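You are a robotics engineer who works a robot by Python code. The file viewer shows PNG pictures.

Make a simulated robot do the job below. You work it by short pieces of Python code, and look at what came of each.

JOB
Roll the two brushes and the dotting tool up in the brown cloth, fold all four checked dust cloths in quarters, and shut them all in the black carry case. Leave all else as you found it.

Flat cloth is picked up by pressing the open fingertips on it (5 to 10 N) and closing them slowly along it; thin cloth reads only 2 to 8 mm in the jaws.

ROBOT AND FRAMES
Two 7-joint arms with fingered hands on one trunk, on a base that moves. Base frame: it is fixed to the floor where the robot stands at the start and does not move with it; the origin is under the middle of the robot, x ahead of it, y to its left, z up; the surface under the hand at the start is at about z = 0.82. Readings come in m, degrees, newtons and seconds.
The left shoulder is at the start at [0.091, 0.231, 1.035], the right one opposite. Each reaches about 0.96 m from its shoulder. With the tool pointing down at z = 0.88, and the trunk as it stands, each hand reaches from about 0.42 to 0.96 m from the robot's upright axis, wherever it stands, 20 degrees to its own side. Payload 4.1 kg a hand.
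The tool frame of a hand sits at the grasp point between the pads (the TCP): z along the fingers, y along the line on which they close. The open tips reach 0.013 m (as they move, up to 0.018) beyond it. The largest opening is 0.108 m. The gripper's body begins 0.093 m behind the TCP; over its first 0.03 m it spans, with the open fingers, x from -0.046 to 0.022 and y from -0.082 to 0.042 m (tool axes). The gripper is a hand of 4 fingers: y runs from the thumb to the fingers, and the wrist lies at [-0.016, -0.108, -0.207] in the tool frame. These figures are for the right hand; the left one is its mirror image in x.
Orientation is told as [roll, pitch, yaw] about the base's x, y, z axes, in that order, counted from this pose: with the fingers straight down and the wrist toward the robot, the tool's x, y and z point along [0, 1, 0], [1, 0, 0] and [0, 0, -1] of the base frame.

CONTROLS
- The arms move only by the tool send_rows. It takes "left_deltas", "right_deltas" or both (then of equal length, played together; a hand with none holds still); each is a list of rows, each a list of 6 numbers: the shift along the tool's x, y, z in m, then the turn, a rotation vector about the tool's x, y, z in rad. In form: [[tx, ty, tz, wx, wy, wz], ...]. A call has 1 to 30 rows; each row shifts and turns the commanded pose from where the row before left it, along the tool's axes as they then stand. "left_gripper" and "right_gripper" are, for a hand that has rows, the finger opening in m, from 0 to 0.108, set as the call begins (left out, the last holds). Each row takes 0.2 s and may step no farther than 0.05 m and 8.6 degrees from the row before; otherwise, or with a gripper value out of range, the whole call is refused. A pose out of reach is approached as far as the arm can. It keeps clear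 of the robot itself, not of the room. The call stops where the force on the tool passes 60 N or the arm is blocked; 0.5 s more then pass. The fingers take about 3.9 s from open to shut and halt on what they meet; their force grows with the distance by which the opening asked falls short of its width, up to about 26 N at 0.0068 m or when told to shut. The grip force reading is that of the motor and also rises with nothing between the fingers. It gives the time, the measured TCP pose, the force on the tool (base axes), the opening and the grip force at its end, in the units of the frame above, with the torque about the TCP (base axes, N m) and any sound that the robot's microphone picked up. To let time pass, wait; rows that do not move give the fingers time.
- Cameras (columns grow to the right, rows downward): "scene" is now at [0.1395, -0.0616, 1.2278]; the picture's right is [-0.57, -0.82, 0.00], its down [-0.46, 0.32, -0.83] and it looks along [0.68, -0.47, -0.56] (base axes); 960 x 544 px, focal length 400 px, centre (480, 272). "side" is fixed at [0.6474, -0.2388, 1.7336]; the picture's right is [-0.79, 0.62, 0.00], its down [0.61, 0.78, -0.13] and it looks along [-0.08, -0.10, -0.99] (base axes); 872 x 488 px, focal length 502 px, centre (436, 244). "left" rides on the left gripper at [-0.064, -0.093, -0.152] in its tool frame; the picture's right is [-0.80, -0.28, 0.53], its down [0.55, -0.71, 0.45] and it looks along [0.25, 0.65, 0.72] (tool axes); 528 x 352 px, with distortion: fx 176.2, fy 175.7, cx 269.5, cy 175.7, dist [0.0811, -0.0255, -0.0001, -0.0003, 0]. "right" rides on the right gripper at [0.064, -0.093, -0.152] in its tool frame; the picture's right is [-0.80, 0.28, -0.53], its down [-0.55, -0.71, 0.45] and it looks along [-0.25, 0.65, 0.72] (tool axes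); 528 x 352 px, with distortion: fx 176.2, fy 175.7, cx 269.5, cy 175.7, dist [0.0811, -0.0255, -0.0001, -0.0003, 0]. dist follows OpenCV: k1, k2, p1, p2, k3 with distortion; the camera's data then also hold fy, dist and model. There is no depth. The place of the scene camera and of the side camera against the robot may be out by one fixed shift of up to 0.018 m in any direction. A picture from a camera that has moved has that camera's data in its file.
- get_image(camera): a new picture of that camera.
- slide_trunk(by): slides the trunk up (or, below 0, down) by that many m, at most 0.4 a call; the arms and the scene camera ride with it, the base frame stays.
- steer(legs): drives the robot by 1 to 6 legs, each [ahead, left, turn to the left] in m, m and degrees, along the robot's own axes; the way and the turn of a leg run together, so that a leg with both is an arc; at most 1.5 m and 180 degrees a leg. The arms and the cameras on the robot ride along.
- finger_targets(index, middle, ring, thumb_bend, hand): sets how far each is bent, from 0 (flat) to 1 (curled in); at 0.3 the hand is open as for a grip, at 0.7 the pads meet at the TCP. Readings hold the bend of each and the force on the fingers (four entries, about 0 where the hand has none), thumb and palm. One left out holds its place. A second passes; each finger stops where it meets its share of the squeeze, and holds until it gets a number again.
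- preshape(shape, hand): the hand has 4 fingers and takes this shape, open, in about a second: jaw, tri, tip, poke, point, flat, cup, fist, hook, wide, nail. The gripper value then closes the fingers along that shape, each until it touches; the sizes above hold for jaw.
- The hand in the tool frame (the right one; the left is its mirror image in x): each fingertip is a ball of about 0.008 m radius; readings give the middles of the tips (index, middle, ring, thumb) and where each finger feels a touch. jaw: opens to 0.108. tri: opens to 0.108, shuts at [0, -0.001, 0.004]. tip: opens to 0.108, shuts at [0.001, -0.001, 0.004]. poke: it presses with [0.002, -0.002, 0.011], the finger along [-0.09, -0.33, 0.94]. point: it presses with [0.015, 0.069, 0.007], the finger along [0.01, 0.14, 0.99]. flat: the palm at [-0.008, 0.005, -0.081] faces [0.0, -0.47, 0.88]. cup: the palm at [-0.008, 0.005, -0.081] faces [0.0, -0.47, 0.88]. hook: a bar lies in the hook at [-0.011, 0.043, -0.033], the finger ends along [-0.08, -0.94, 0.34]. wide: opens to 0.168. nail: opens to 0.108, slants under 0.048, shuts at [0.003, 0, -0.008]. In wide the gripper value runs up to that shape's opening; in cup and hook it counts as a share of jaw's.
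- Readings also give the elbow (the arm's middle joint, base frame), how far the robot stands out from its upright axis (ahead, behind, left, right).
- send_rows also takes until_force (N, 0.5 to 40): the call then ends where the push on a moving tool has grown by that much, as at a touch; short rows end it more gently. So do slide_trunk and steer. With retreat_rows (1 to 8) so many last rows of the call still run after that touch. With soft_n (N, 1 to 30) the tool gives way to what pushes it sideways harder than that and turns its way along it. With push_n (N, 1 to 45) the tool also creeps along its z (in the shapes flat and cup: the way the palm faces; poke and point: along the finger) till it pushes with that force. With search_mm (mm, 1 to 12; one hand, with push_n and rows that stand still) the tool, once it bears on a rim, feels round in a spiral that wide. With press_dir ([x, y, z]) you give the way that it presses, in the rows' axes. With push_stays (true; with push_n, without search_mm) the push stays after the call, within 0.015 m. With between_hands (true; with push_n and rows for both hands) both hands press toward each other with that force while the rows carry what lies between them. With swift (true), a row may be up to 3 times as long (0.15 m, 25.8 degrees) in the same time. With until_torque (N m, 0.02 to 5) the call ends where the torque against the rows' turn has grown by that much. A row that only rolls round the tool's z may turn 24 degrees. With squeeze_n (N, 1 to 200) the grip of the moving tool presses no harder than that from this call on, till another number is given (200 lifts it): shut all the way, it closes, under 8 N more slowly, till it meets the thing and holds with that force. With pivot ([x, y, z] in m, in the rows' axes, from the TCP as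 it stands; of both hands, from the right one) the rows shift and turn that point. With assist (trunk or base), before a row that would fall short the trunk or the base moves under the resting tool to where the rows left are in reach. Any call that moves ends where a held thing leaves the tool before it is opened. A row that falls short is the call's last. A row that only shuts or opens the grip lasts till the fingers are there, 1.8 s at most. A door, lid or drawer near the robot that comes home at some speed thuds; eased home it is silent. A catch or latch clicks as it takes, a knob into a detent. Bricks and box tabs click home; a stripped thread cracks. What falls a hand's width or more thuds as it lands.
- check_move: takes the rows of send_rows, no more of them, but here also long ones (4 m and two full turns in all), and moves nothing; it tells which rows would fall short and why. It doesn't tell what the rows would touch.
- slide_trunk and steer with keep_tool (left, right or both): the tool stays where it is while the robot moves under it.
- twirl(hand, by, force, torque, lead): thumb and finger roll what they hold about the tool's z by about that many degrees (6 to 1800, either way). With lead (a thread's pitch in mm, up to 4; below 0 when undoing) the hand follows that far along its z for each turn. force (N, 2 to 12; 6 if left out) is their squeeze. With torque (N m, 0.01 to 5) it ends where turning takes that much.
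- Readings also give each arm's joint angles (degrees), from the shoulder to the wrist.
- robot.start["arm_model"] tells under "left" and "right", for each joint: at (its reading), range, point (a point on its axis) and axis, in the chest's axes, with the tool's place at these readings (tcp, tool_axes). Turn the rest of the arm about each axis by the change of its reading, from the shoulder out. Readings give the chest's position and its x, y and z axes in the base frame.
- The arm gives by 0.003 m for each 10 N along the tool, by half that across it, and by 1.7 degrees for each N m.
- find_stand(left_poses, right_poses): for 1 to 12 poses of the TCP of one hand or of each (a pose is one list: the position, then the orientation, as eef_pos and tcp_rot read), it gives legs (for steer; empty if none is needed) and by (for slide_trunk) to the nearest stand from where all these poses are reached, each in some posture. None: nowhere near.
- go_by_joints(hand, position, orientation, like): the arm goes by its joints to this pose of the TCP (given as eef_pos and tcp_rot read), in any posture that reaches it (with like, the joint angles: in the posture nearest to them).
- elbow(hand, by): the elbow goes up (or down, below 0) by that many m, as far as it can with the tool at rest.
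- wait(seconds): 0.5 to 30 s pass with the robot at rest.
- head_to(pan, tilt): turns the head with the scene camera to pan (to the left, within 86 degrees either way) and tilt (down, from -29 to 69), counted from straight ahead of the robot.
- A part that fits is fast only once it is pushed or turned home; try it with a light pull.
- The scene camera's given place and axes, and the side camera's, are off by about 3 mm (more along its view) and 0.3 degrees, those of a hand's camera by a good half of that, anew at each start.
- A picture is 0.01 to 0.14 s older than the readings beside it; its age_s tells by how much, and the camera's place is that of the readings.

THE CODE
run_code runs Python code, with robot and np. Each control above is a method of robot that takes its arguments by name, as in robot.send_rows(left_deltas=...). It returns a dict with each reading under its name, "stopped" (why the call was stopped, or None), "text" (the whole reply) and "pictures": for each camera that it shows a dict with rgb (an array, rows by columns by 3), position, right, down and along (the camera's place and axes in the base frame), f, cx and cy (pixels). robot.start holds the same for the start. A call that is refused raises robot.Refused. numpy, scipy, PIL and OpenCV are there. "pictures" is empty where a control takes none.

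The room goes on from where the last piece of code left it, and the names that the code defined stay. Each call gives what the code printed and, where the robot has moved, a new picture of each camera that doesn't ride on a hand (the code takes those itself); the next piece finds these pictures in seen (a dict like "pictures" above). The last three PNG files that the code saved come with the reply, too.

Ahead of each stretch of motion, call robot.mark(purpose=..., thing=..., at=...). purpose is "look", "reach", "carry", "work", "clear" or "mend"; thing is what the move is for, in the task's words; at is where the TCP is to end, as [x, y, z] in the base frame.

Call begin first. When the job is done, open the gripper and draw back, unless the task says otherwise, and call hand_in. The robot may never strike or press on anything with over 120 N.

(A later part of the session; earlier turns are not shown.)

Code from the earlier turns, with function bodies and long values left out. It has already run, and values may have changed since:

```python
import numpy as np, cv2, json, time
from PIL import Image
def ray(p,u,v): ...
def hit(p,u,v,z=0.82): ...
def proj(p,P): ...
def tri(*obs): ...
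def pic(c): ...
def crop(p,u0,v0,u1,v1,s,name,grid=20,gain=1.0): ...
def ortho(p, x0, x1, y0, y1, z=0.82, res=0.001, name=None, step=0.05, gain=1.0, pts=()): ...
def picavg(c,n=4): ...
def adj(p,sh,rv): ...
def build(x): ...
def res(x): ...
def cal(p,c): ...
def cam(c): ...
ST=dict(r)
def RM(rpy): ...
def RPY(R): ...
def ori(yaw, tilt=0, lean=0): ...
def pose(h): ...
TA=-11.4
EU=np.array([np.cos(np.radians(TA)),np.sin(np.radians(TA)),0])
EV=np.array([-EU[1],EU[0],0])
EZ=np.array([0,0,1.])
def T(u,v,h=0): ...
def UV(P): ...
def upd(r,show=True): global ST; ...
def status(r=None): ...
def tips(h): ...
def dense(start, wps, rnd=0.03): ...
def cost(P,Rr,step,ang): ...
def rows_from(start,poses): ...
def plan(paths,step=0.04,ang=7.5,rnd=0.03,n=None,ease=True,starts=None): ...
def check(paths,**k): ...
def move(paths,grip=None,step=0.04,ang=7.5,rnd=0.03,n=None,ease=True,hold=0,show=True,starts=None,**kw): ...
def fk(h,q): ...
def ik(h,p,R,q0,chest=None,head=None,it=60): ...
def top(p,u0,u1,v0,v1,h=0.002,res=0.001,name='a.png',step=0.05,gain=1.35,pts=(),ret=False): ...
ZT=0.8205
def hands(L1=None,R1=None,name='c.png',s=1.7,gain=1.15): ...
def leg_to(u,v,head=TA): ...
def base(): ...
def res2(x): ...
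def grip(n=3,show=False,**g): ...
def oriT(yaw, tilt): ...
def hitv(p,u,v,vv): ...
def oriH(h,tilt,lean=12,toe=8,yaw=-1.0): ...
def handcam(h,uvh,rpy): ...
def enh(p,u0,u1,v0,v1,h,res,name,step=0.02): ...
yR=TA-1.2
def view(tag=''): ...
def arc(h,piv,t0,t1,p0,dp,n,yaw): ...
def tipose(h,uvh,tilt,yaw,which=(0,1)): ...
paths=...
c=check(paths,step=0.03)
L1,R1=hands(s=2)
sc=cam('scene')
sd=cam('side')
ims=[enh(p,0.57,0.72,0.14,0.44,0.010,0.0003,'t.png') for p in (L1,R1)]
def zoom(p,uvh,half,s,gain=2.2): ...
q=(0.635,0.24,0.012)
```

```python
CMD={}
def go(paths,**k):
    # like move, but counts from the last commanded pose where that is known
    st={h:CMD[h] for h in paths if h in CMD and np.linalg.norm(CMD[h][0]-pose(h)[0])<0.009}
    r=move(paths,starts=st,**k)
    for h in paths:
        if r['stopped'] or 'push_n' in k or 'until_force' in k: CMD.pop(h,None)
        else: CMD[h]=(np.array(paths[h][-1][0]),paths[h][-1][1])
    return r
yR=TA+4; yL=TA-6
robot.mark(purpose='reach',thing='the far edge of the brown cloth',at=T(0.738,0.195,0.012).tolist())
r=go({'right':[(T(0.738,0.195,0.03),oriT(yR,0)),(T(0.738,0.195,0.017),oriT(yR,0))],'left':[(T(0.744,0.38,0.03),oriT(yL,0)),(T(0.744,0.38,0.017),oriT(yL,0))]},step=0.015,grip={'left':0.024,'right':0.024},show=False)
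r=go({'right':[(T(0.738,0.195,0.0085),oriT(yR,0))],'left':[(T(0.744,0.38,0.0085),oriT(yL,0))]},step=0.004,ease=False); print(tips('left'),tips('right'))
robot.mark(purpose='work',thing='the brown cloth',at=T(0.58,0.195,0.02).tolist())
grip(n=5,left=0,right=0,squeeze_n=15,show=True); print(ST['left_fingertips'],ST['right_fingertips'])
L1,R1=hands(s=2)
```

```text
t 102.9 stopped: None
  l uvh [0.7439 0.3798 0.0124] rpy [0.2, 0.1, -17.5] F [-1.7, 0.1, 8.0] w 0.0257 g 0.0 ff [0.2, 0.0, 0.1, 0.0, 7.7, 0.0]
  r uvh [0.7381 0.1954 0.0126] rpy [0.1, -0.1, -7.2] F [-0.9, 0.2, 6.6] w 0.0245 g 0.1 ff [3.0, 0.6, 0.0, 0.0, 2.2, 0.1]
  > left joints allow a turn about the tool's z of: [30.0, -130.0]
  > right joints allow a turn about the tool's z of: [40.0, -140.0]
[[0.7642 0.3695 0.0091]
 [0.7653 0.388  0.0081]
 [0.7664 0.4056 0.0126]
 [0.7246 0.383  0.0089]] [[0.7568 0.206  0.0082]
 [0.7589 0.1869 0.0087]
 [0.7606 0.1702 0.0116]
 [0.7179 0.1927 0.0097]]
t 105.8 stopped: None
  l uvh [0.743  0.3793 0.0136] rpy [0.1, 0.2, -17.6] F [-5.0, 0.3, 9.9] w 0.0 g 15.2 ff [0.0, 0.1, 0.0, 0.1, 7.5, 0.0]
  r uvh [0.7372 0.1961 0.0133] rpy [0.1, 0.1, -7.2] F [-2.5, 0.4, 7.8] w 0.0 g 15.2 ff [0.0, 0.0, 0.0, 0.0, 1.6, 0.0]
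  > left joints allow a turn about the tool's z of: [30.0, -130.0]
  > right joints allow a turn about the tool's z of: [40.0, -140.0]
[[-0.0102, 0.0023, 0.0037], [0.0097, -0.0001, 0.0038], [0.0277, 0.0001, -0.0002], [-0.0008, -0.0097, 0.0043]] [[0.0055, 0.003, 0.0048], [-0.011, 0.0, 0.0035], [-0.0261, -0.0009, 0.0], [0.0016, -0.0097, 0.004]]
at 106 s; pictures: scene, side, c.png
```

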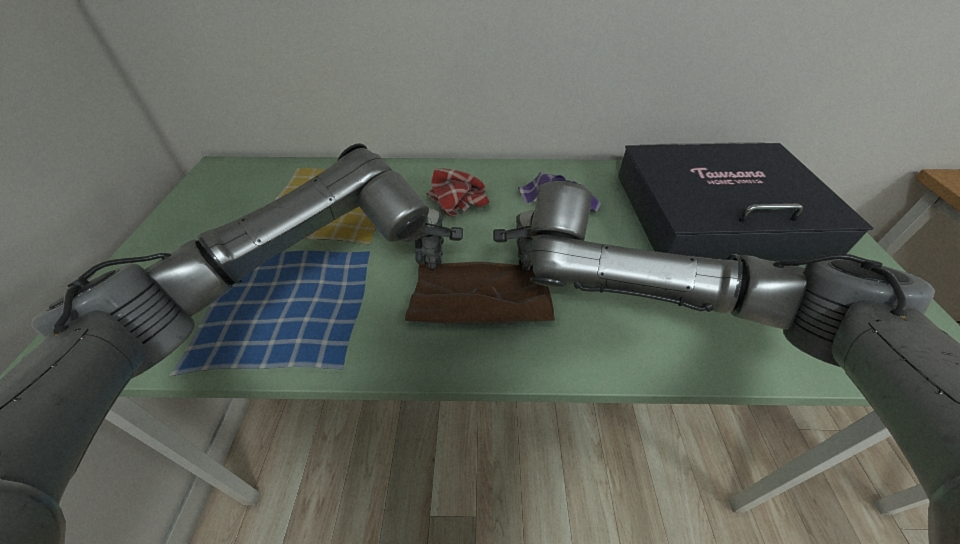

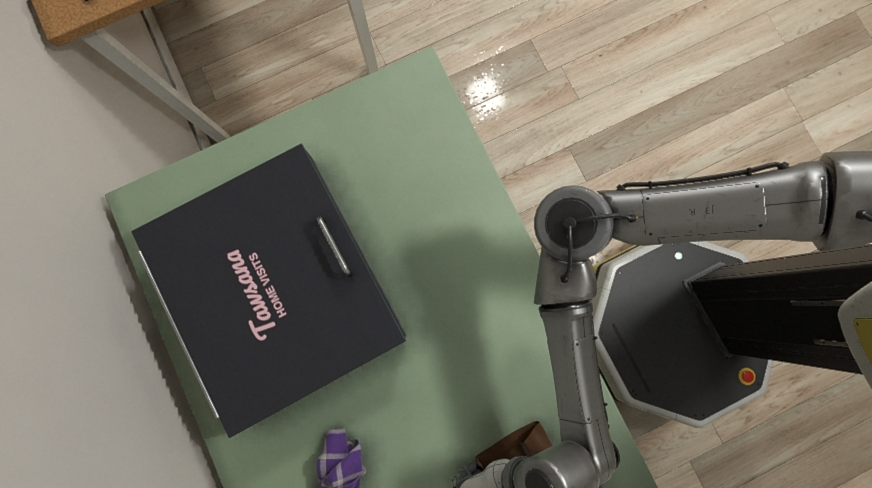

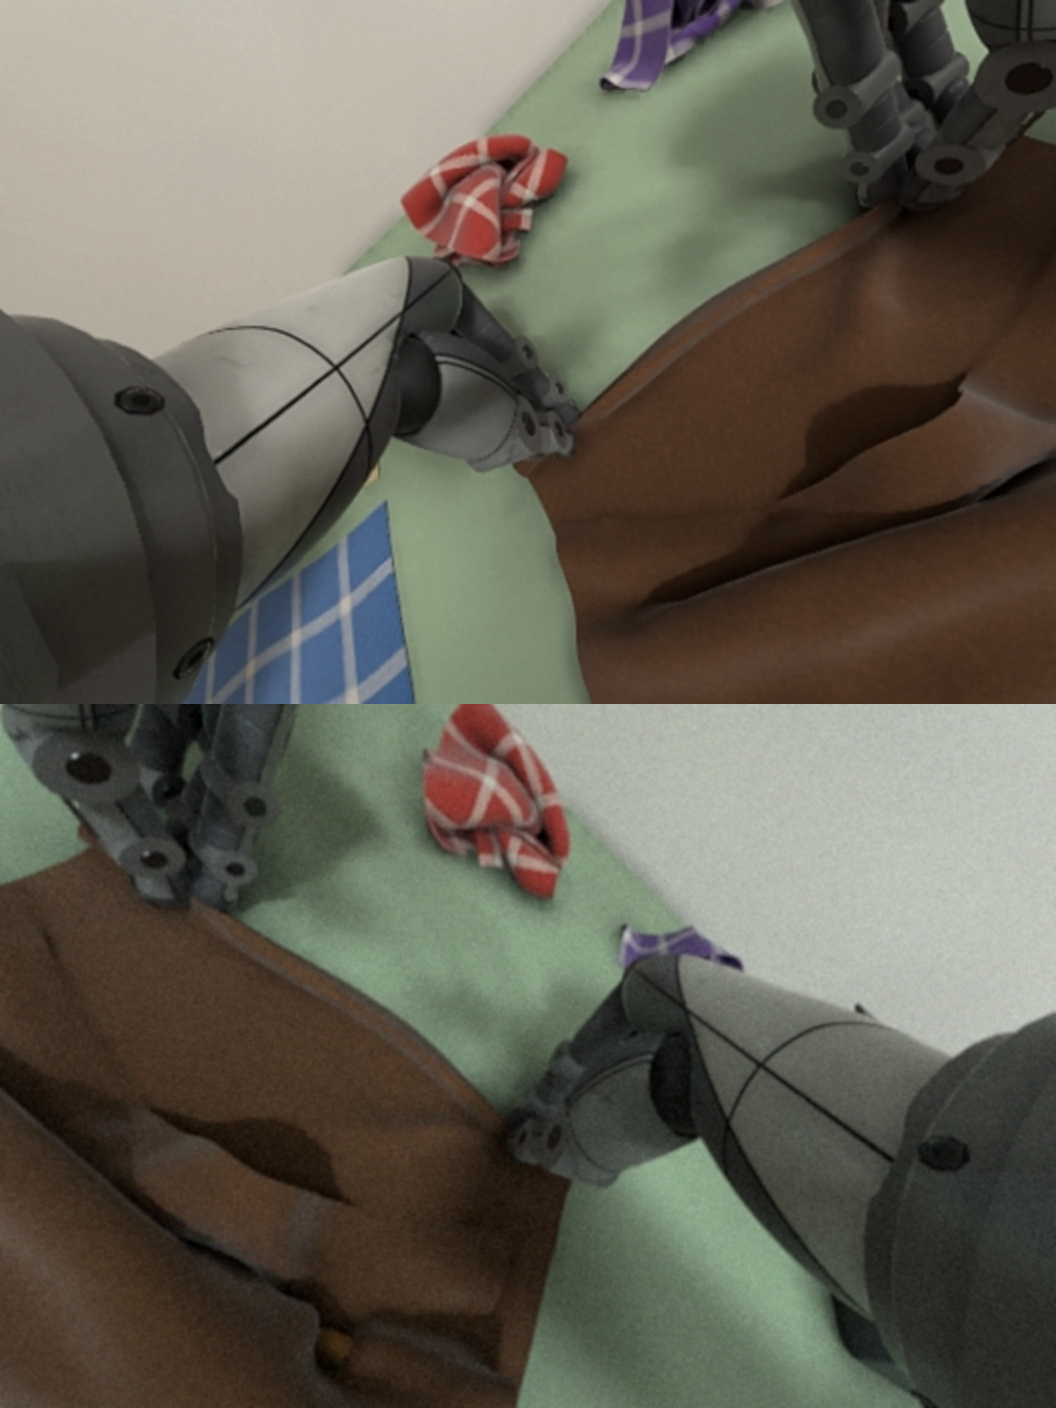

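```python
def both(wps,vR,vL,du=0.005,yaws=None):
    a,b=yaws or (yR,yL)
    return {'right':[(T(u,vR,h),oriT(a,t)) for u,h,t in wps],'left':[(T(u+du,vL,h),oriT(b,t)) for u,h,t in wps]}
full=both([(0.733,0.035,0),(0.70,0.065,-4),(0.65,0.078,-10),(0.605,0.06,-16),(0.58,0.025,-20)],0.195,0.381)
c=check(full,step=0.015,ang=4)
r=go(both([(0.733,0.035,0),(0.70,0.065,-4),(0.65,0.078,-10)],0.195,0.381),step=0.012,ang=4)
L1,R1=hands(s=2)
```

```text
15 rows: every row is in reach
left fingertips at the last pose, as now bent (base frame): [[0.65, 0.248, 0.836], [0.655, 0.268, 0.836], [0.658, 0.286, 0.84], [0.643, 0.26, 0.832]]
right fingertips at the last pose, as now bent (base frame): [[0.612, 0.081, 0.837], [0.608, 0.064, 0.837], [0.604, 0.049, 0.841], [0.6, 0.078, 0.833]]
t 108.7 stopped: None
  l uvh [0.6549 0.3814 0.0775] rpy [1.2, -10.1, -17.5] F [-2.0, -2.3, -0.2] w 0.0 g 14.6 ff [0.1, 0.1, 0.0, 0.1, 0.0, 0.0]
  r uvh [0.6506 0.1951 0.0783] rpy [-0.4, -9.6, -7.4] F [0.6, 2.7, -0.9] w 0.0 g 14.7 ff [0.0, 0.0, 0.0, 0.1, 0.1, 0.0]
  > left joints allow a turn about the tool's z of: [40.0, -310.0]
  > right joints allow a turn about the tool's z of: [80.0, -80.0]
at 110 s; pictures: scene, side, c.png
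```

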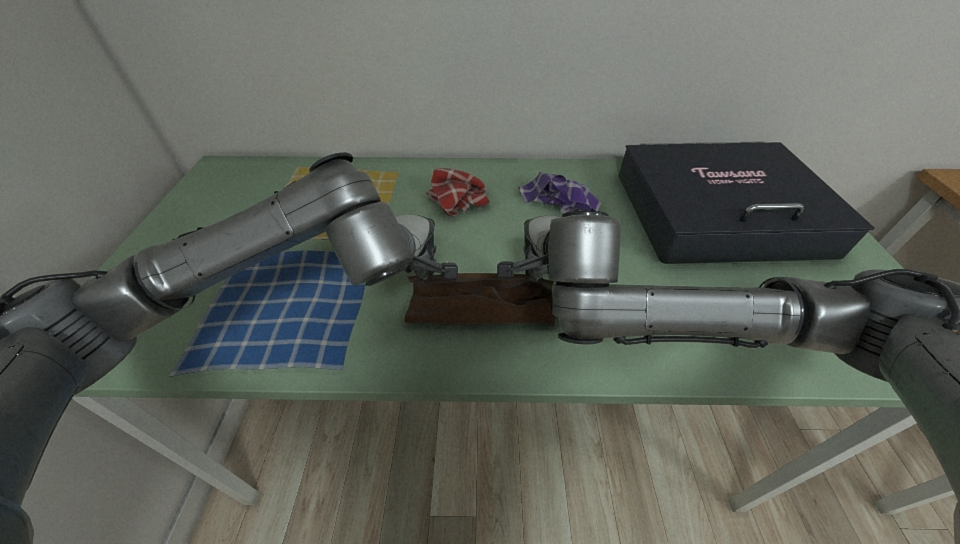

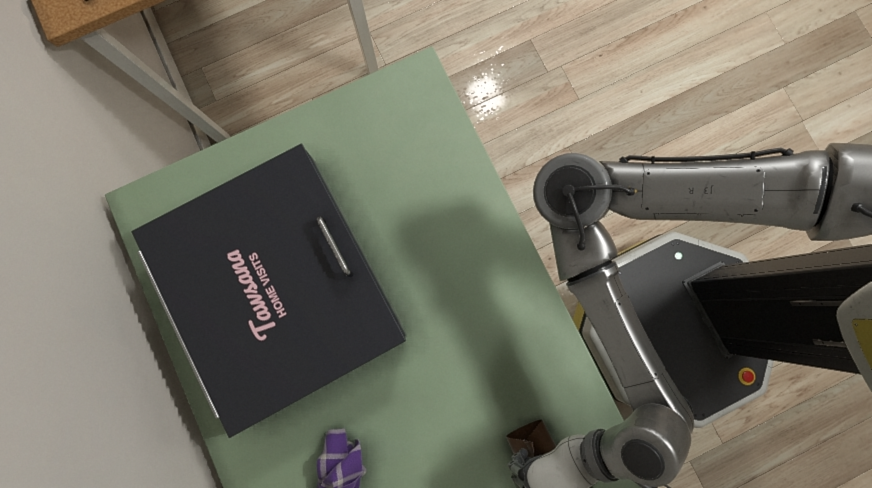

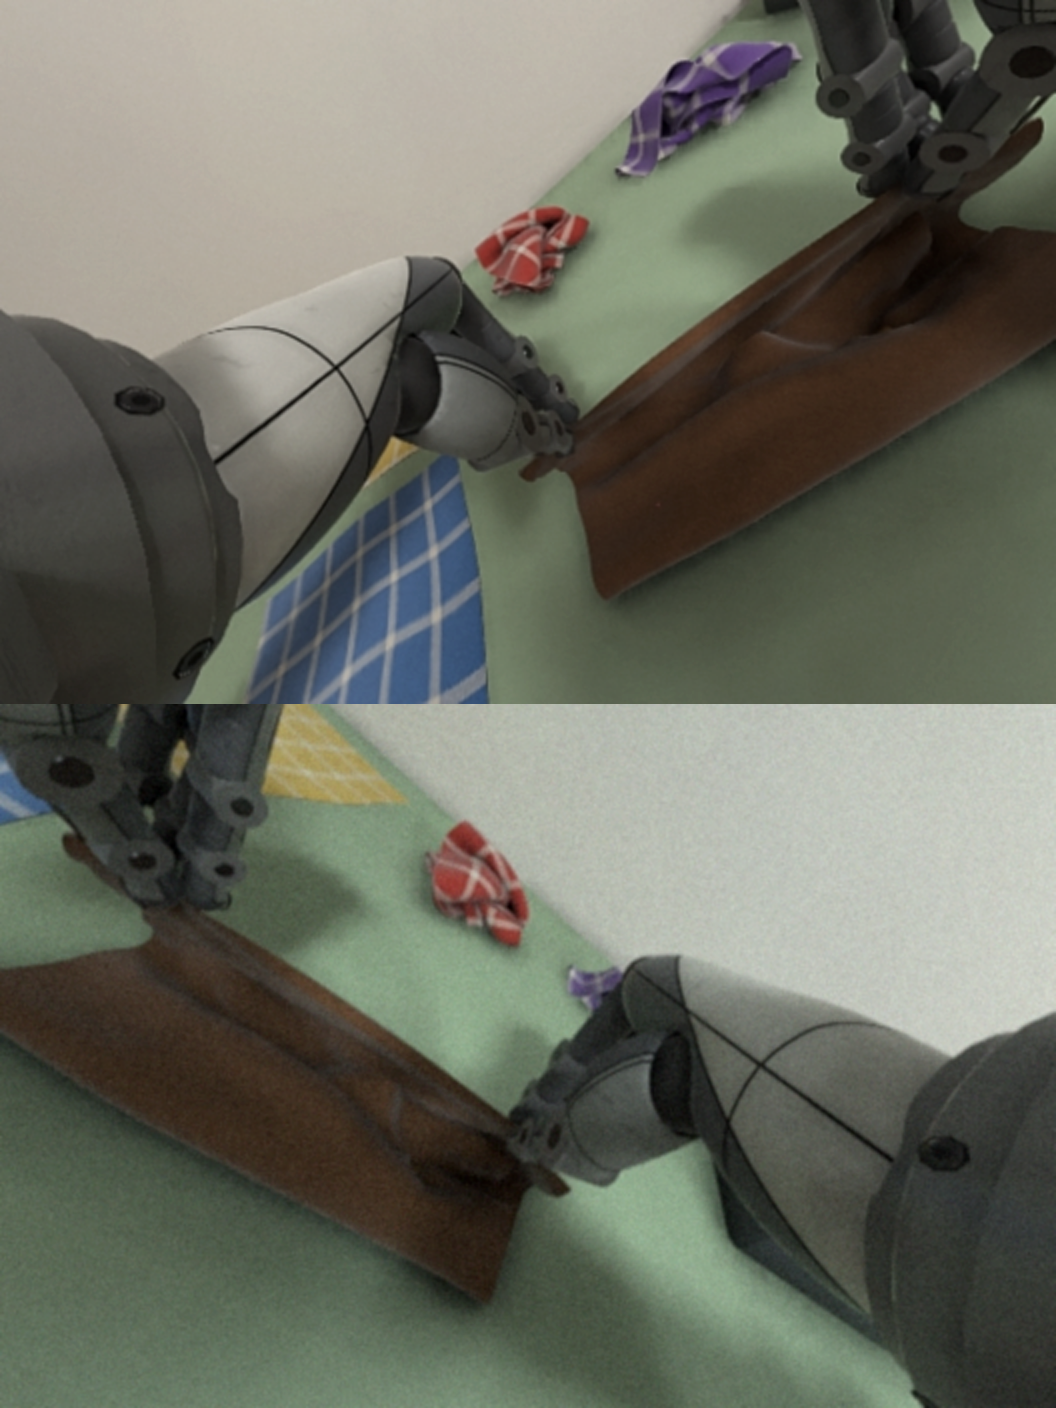

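```python
r=go(both([(0.61,0.062,-15),(0.58,0.04,-19),(0.566,0.021,-20)],0.195,0.381),step=0.009,ang=4); print(tips('left'),tips('right'))
L1,R1=hands(s=2); sc=cam('scene')
top(L1,0.52,0.72,0.14,0.44,h=0.012,res=0.0004,name='b.png',step=0.02,gain=2)
top(sc,0.52,0.72,0.14,0.44,h=0.012,res=0.0004,name='a.png',step=0.02,gain=2)
```

```text
t 115.9 stopped: None
  l uvh [0.5716 0.3821 0.0211] rpy [2.1, -20.0, -18.2] F [-1.6, -2.9, -0.8] w 0.0 g 15.0 ff [0.0, 0.1, 0.0, 0.1, 0.0, 0.0]
  r uvh [0.5666 0.1952 0.0214] rpy [-1.4, -19.4, -6.8] F [0.3, 2.5, -0.4] w 0.0 g 15.0 ff [0.1, 0.1, 0.1, 0.0, 0.0, 0.0]
  > left joints allow a turn about the tool's z of: [0.0, -340.0]
  > right joints allow a turn about the tool's z of: [40.0, -240.0]
[[0.5754 0.3715 0.0174]
 [0.5752 0.3924 0.0179]
 [0.5746 0.4096 0.0223]
 [0.5655 0.3825 0.0141]] [[0.5702 0.2018 0.0174]
 [0.5698 0.1846 0.0172]
 [0.5676 0.1691 0.0217]
 [0.5592 0.1951 0.0143]]
at 118 s; pictures: scene, side, c.png, b.png, a.png
```

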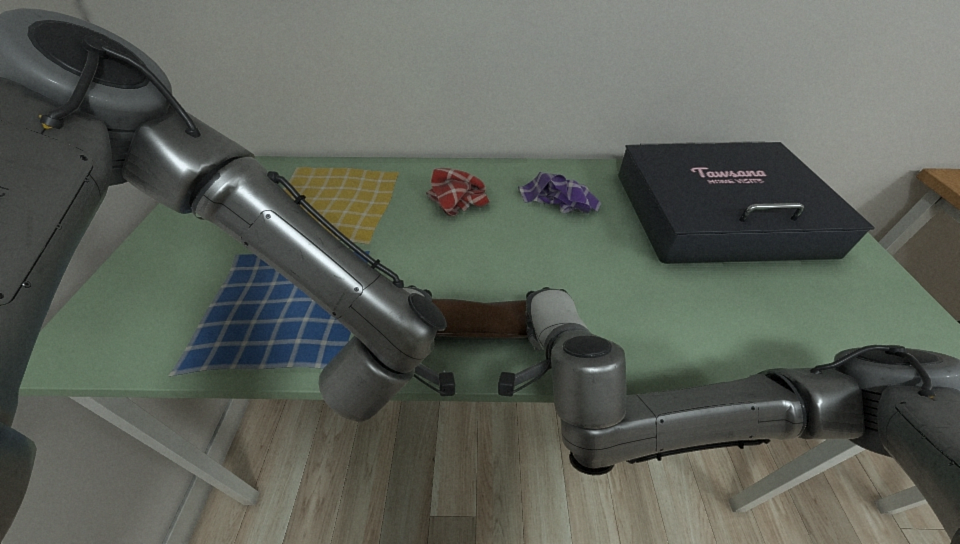

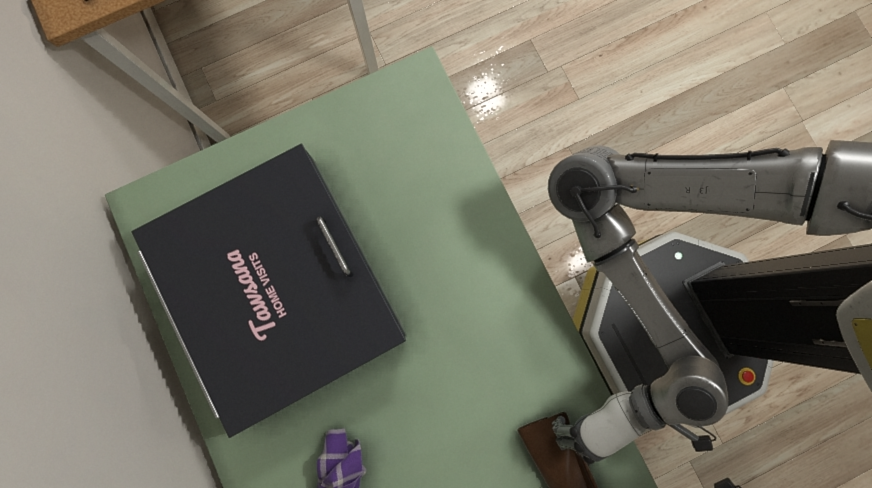

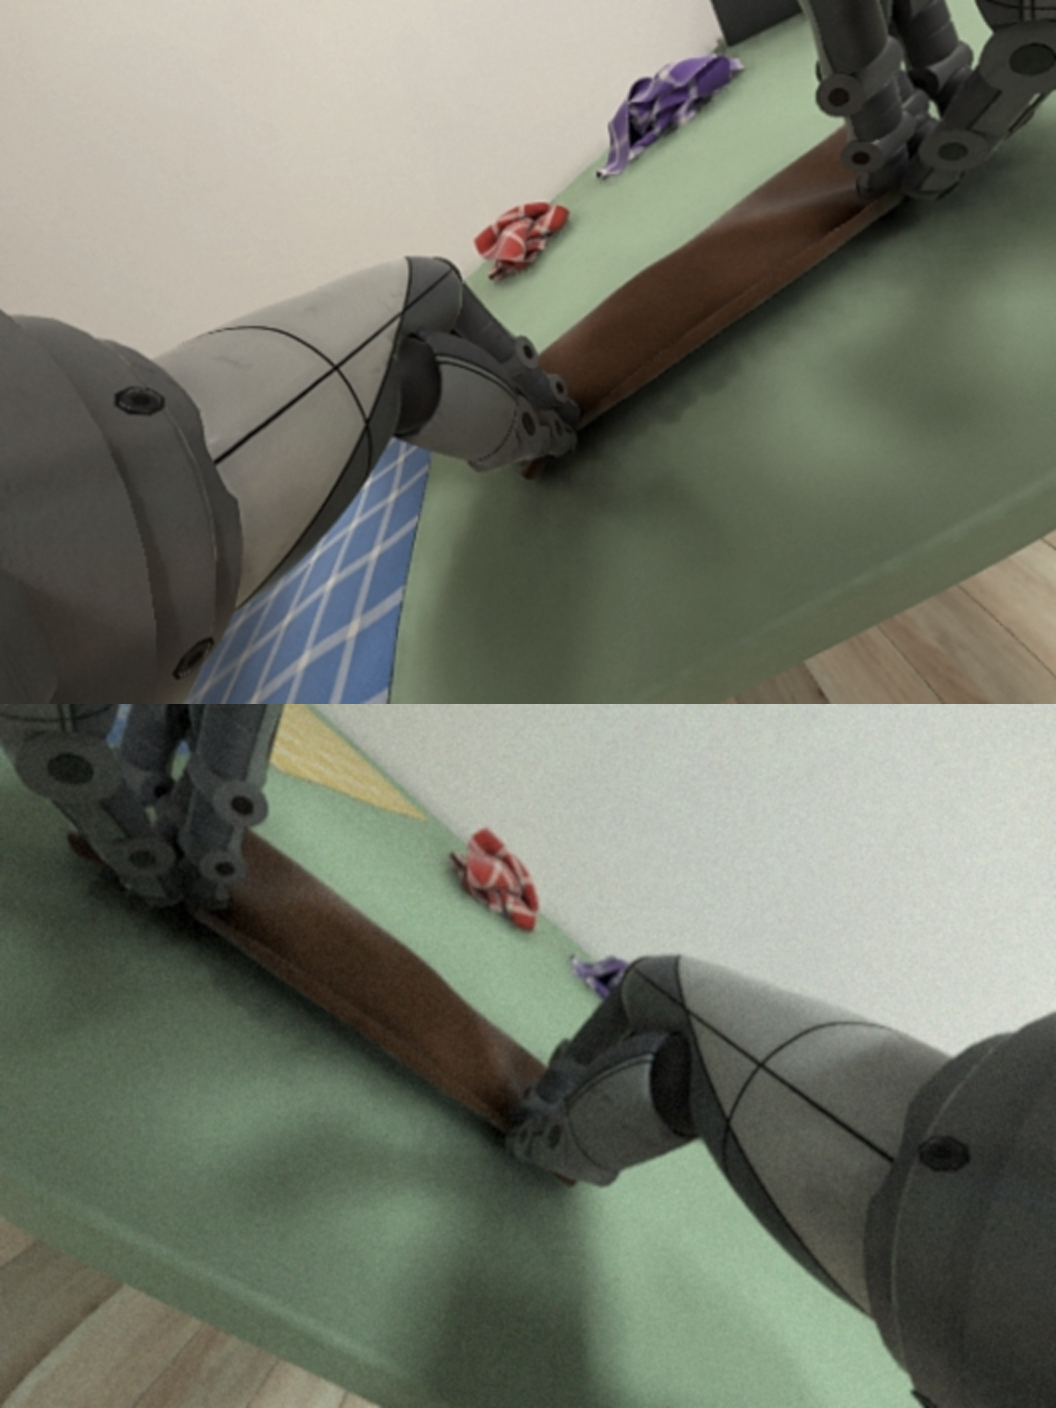

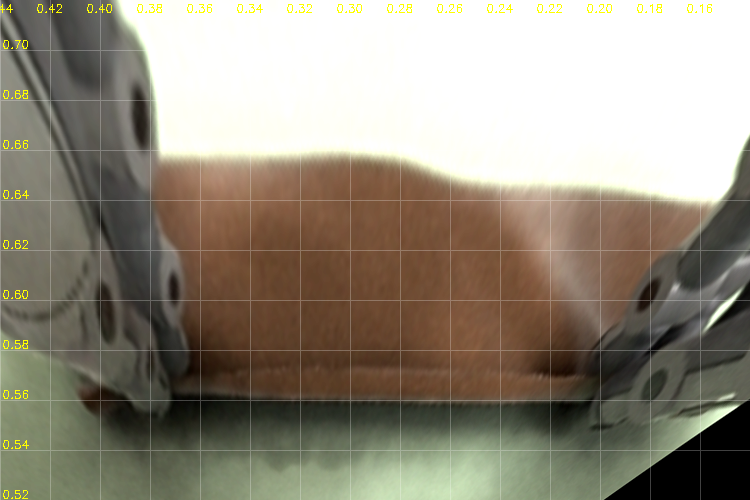

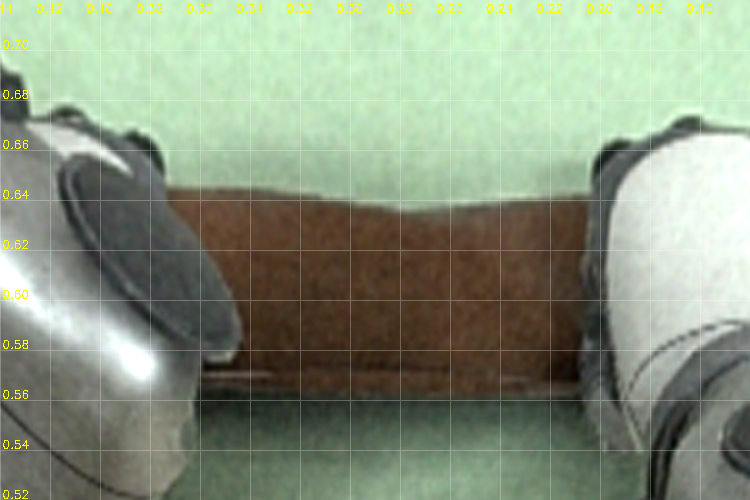

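```python
robot.mark(purpose='clear',thing='the roll of brown cloth',at=T(0.56,0.16,0.08).tolist())
r=go(both([(0.559,0.022,-20)],0.195,0.381),n=3,ease=False,grip={'left':0.018,'right':0.018},show=False)
paths={'right':[(T(0.553,0.19,0.05),oriT(yR,-15)),(T(0.58,0.08,0.09),oriT(yR,0))],'left':[(T(0.558,0.386,0.05),oriT(yL,-15)),(T(0.58,0.50,0.10),oriT(yL,0))]}
c=check(paths,step=0.03,ang=5)
r=go(paths,step=0.03,ang=5); print(ST['left_joint angles'],ST['right_joint angles'])
L1,R1=hands(s=2); sc=cam('scene'); sd=cam('side')
top(sc,0.52,0.72,0.14,0.44,h=0.012,res=0.0004,name='a.png',step=0.02,gain=2)
crop(sd,470,390,610,488,6,'b.png',grid=10,gain=2)
```

```text
7 rows: every row is in reach
left fingertips at the last pose, as now bent (base frame): [[0.68, 0.363, 0.916], [0.686, 0.38, 0.916], [0.691, 0.398, 0.92], [0.651, 0.381, 0.917]]
right fingertips at the last pose, as now bent (base frame): [[0.602, -0.029, 0.906], [0.6, -0.048, 0.906], [0.598, -0.065, 0.91], [0.567, -0.033, 0.908]]
t 123.2 stopped: None
  l uvh [0.5795 0.5014 0.1   ] rpy [0.0, 0.0, -17.6] F [-0.2, -1.5, -0.7] w 0.018 g 0.2 ff [0.0, 0.0, 0.0, 0.0, 0.0, 0.0]
  r uvh [0.5807 0.0799 0.0895] rpy [0.0, 0.1, -7.2] F [-0.2, 1.0, -1.5] w 0.0192 g 0.1 ff [0.0, 0.1, 0.0, 0.0, 0.0, 0.0]
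  > left joints allow a turn about the tool's z of: [40.0, -320.0]
  > right joints allow a turn about the tool's z of: [80.0, -250.0]
[110.6, 65.9, -124.3, 124.7, -132.7, 43.9, -82.6] [48.3, 64.9, -65.3, 139.2, 31.5, -81.0, 82.2]
at 123 s; pictures: scene, side, c.png, a.png, b.png
```

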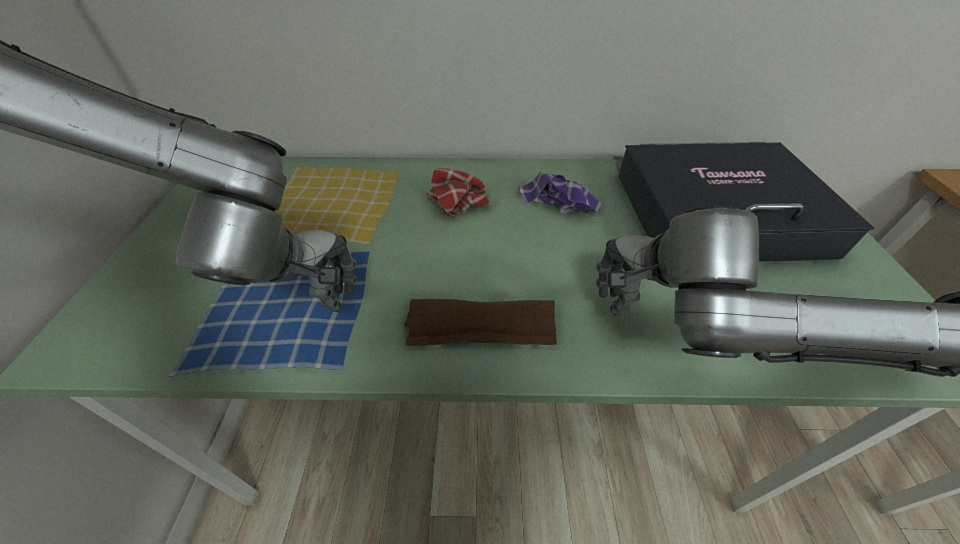

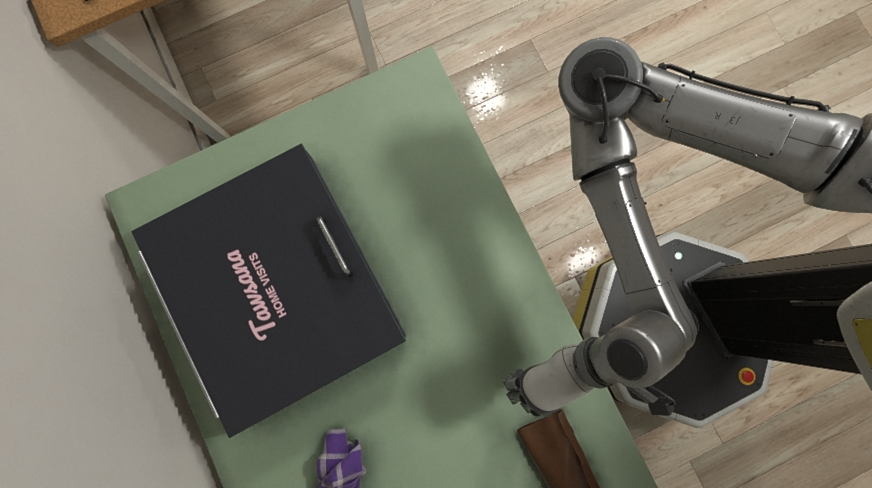

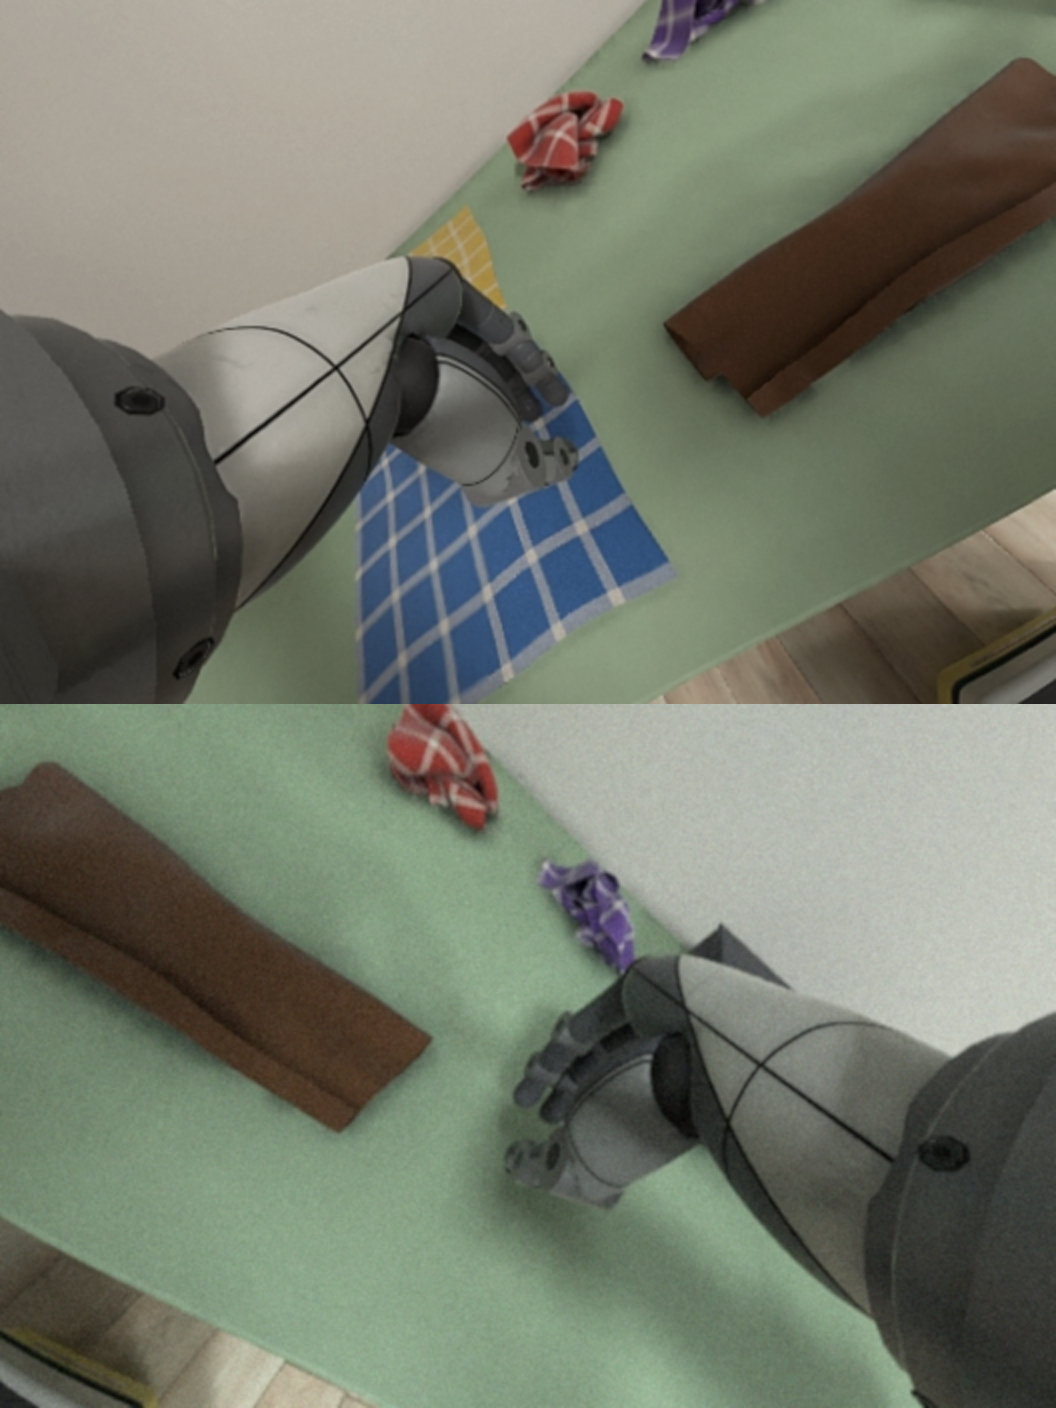

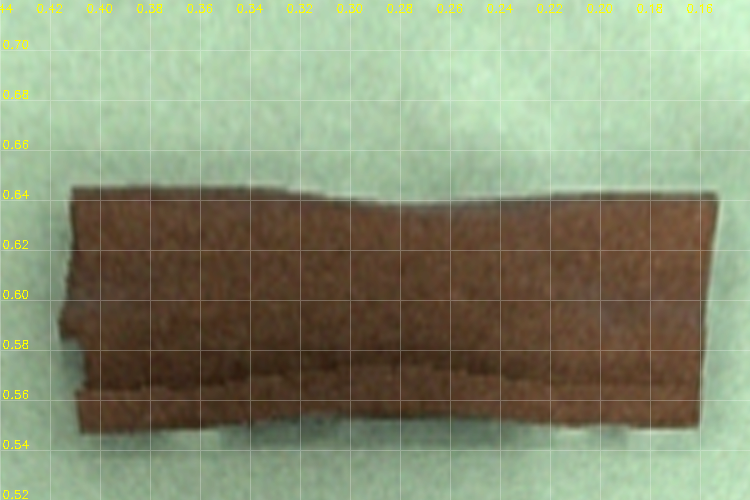

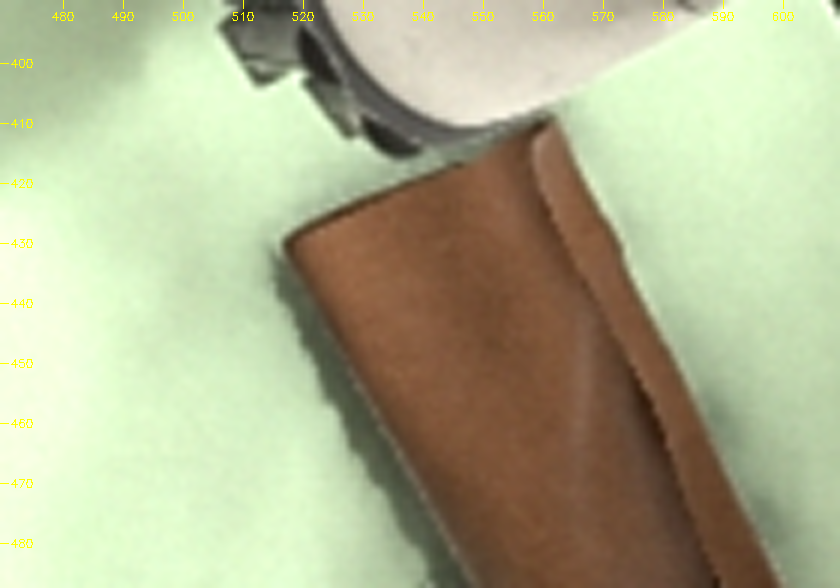

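```python
def greenmask(p):
    im=cv2.GaussianBlur(p['rgb'].astype(np.float32),(0,0),0.8); r_,g_,b_=im[...,0],im[...,1],im[...,2]
    return (g_>r_*1.06)&(g_>b_*1.1)
def hull(ps,vs,u0,u1,h1=0.06,res=0.0005):
    outs=[]
    us=np.arange(u0,u1,res); hs=np.arange(h1,0,-res); U,H=np.meshgrid(us,hs)
    for v in vs:
        P=U[...,None]*EU+v*EV+(ZT+H)[...,None]*EZ; occ=np.ones(U.shape,bool)
        for p in ps:
            uv=np.round(proj(p,P)).astype(int); m=greenmask(p)
            ok=(uv[...,0]>=0)&(uv[...,0]<m.shape[1])&(uv[...,1]>=0)&(uv[...,1]<m.shape[0])
            occ&=~(ok&m[np.clip(uv[...,1],0,m.shape[0]-1),np.clip(uv[...,0],0,m.shape[1]-1)])
        im=np.repeat((occ*200).astype(np.uint8)[...,None],3,2)
        for x in np.arange(np.ceil(u0/0.02)*0.02,u1,0.02):
            c_=int((x-u0)/res); cv2.line(im,(c_,0),(c_,im.shape[0]),(255,0,0),1); cv2.putText(im,f'{x:.2f}',(c_-14,10),0,0.35,(255,255,0),1)
        for y in (0.02,0.04): cv2.line(im,(0,int((h1-y)/res)),(im.shape[1],int((h1-y)/res)),(255,0,0),1)
        cv2.putText(im,f'v={v}',(2,30),0,0.45,(0,255,255),1); outs.append(im)
    return np.vstack(outs)
Image.fromarray(cv2.resize(hull([sc,sd,L1,R1],[0.19,0.24,0.28,0.32,0.37],0.52,0.70),None,fx=1.6,fy=1.6)).save('a.png')
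print([UV(p['position']) for p in (sc,sd,L1,R1)])
```

```text
[array([0.1867, 0.2859, 0.5712]), array([ 0.6766, -0.099 ,  0.9135]), array([0.4799, 0.4477, 0.2526]), array([0.4844, 0.1379, 0.2408])]
at 123 s; pictures: a.png
```

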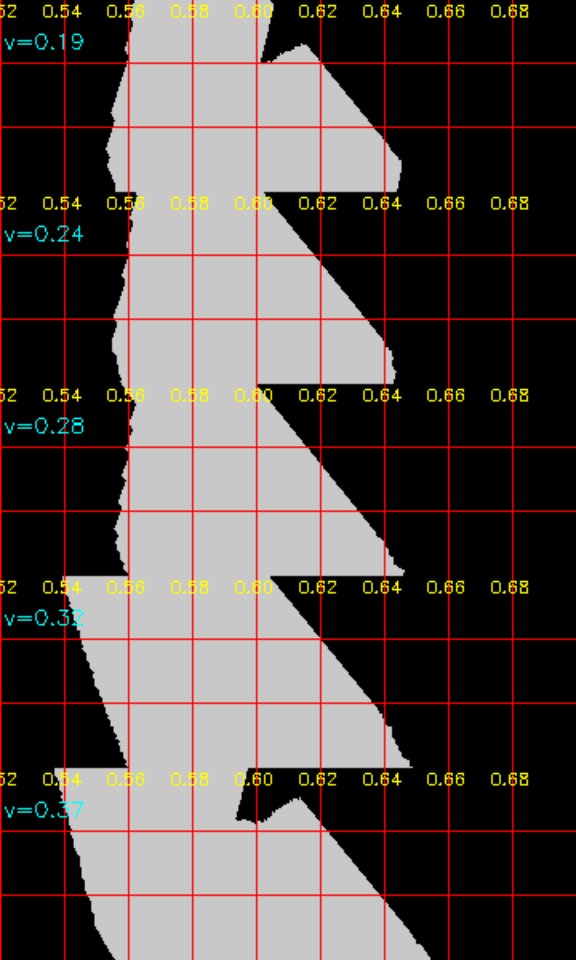

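```python
yR=TA-0.5
robot.mark(purpose='reach',thing='the roll of brown cloth',at=T(0.614,0.303,0.02).tolist())
r=go({'right':[(T(0.60,0.24,0.085),oriT(yR,8)),(T(0.614,0.303,0.07),oriT(yR,10)),(T(0.614,0.303,0.045),oriT(yR,10))]},step=0.03,grip={'right':0.062},show=False)
r=go({'right':[tipose('right',(0.652,0.302,0.0098),10,yR)]},step=0.009); print(tips('right'))
robot.mark(purpose='work',thing='the roll of brown cloth',at=T(0.58,0.303,0.018).tolist())
p,R=CMD['right']
r=go({'right':[(p-0.003*EZ,R)]},n=7,ease=False,grip={'right':0.018},squeeze_n=6); print(tips('right'))
L1,R1=view('1')
```

```text
t 127.3 stopped: None
  l uvh [0.5793 0.5019 0.0994] rpy [0.0, 0.0, -17.6] F [-0.2, -0.5, -0.2] w 0.018 g 0.0 ff [0.0, 0.0, 0.1, 0.1, 0.0, 0.0]
  r uvh [0.615  0.3028 0.0204] rpy [-0.2, 10.3, -11.7] F [0.6, 2.0, -1.2] w 0.0611 g 0.1 ff [0.0, 0.0, 0.0, 0.1, 0.0, 0.0]
  > right joints allow a turn about the tool's z of: [90.0, -240.0]
[[0.6525 0.3113 0.0101]
 [0.6521 0.293  0.0095]
 [0.6533 0.276  0.0137]
 [0.5764 0.299  0.0245]]
t 129.9 stopped: None
  l uvh [0.5792 0.5019 0.0995] rpy [0.0, 0.0, -17.6] F [-0.3, -0.5, -0.3] w 0.018 g 0.0 ff [0.0, 0.1, 0.0, 0.0, 0.0, 0.1]
  r uvh [0.6162 0.3031 0.0214] rpy [-0.1, 10.1, -11.7] F [2.2, 0.3, 7.4] w 0.0161 g 0.8 ff [0.2, 0.1, 0.2, 0.1, 0.0, 0.0]
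  > right joints allow a turn about the tool's z of: [90.0, -240.0]
[[0.6295 0.3124 0.0146]
 [0.6295 0.2936 0.0153]
 [0.6258 0.2769 0.019 ]
 [0.6006 0.3026 0.0209]]
at 131 s; pictures: scene, side, v1.png
```

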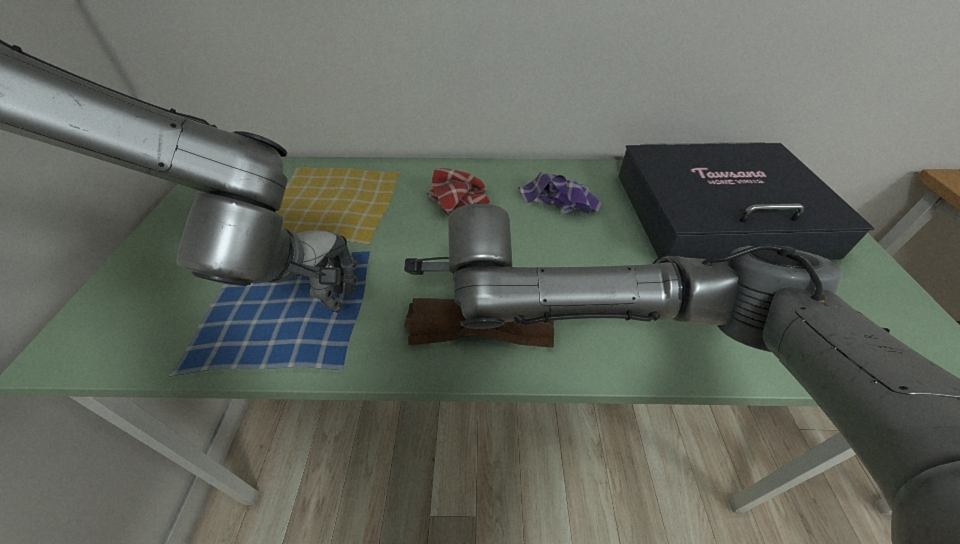

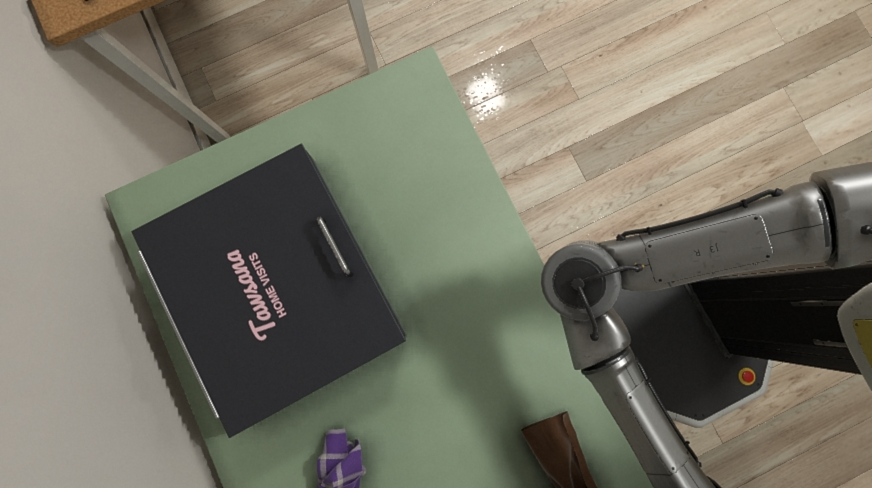

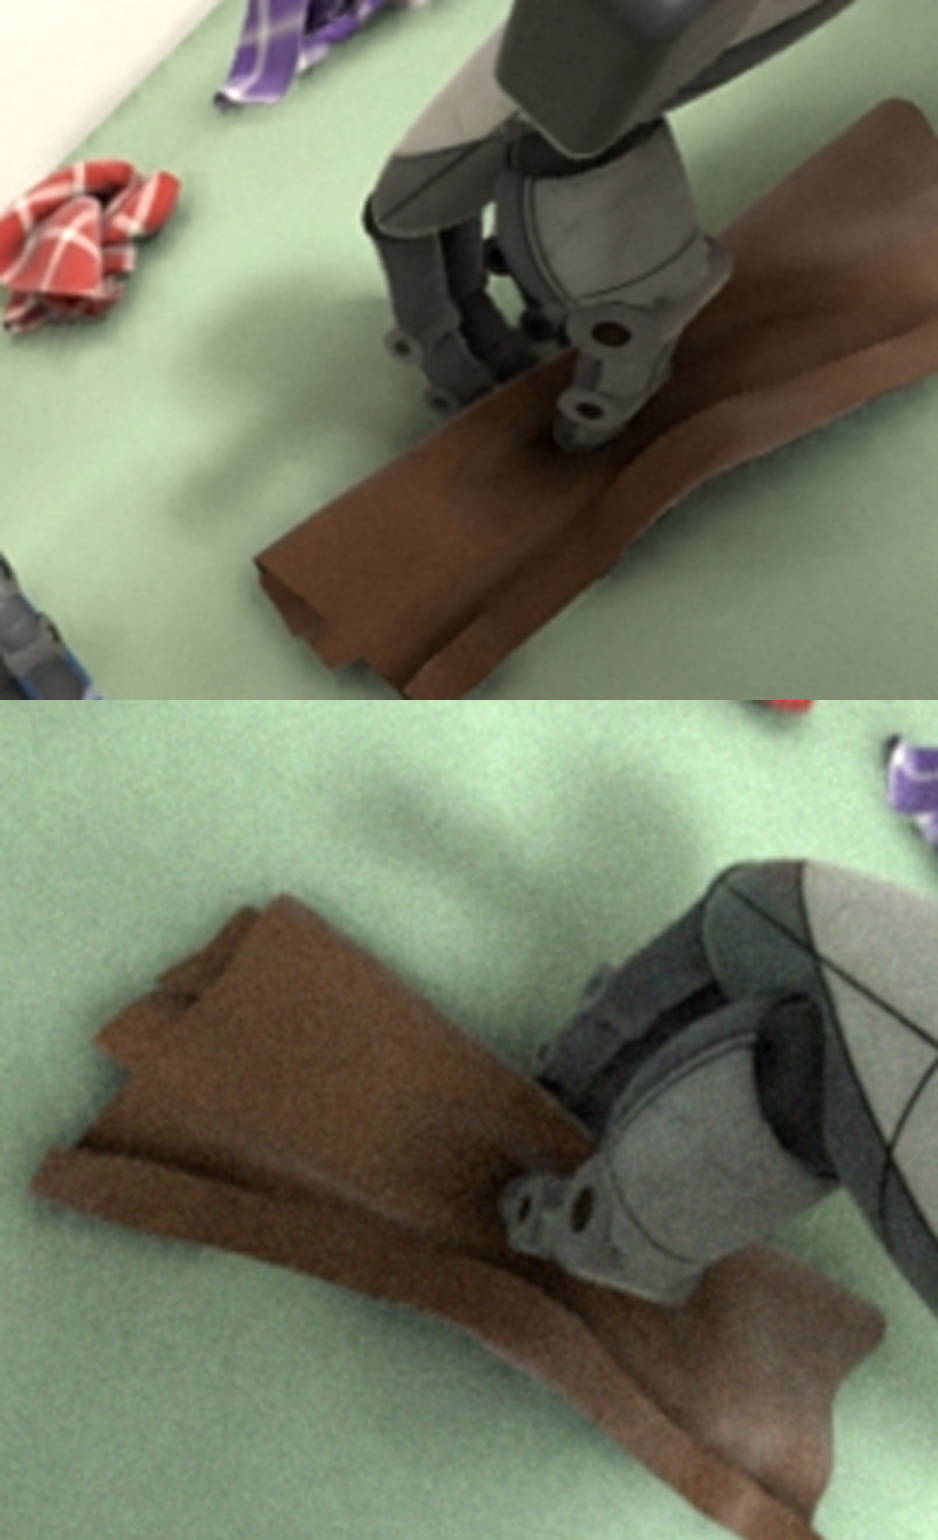

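```python
robot.mark(purpose='mend',thing='the roll of brown cloth',at=T(0.607,0.303,0.013).tolist())
r=go({'right':[(T(0.611,0.303,0.0215),oriT(yR,6)),(T(0.607,0.303,0.021),oriT(yR,2))]},n=6,ease=False,grip={'right':0.05},show=False); print(tips('right'))
r=go({'right':[(T(0.607,0.303,0.012),oriT(yR,-1))]},step=0.004); print(tips('right'))
view('0')
r=go({'right':[(T(0.606,0.303,0.0115),oriT(yR,-1))]},n=6,ease=False,grip={'right':0.012},squeeze_n=7); print(tips('right'))
L1,R1=view('1')
```

```text
[[0.6406 0.3119 0.0164]
 [0.6384 0.2921 0.0174]
 [0.6413 0.2748 0.0209]
 [0.5734 0.2998 0.0202]]
t 134.1 stopped: None
  l uvh [0.5793 0.502  0.0996] rpy [0.0, 0.0, -17.6] F [-0.3, -0.7, -0.1] w 0.018 g 0.2 ff [0.1, 0.1, 0.0, 0.0, 0.0, 0.0]
  r uvh [0.6074 0.3028 0.0131] rpy [0.0, -0.6, -11.6] F [-1.2, 1.9, 1.6] w 0.0508 g 0.1 ff [0.0, 0.0, 0.1, 0.0, 0.1, 0.0]
  > right joints allow a turn about the tool's z of: [70.0, -80.0]
[[0.6408 0.3121 0.0093]
 [0.6385 0.2923 0.0101]
 [0.6412 0.275  0.0137]
 [0.5734 0.3001 0.0098]]
t 136.5 stopped: None
  l uvh [0.5791 0.5019 0.0995] rpy [0.0, 0.0, -17.6] F [-0.6, -0.9, -0.3] w 0.018 g 0.0 ff [0.1, 0.0, 0.0, 0.0, 0.0, 0.0]
  r uvh [0.6065 0.3031 0.0134] rpy [0.0, -0.7, -11.6] F [1.5, 1.2, 2.4] w 0.0264 g 6.8 ff [0.2, 0.2, 0.0, 0.0, 0.2, 0.1]
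  > right joints allow a turn about the tool's z of: [70.0, -80.0]
[[0.6266 0.3106 0.0099]
 [0.6268 0.294  0.0091]
 [0.6257 0.2761 0.014 ]
 [0.5842 0.3018 0.0102]]
at 137 s; pictures: scene, side, v0.png, v1.png
```

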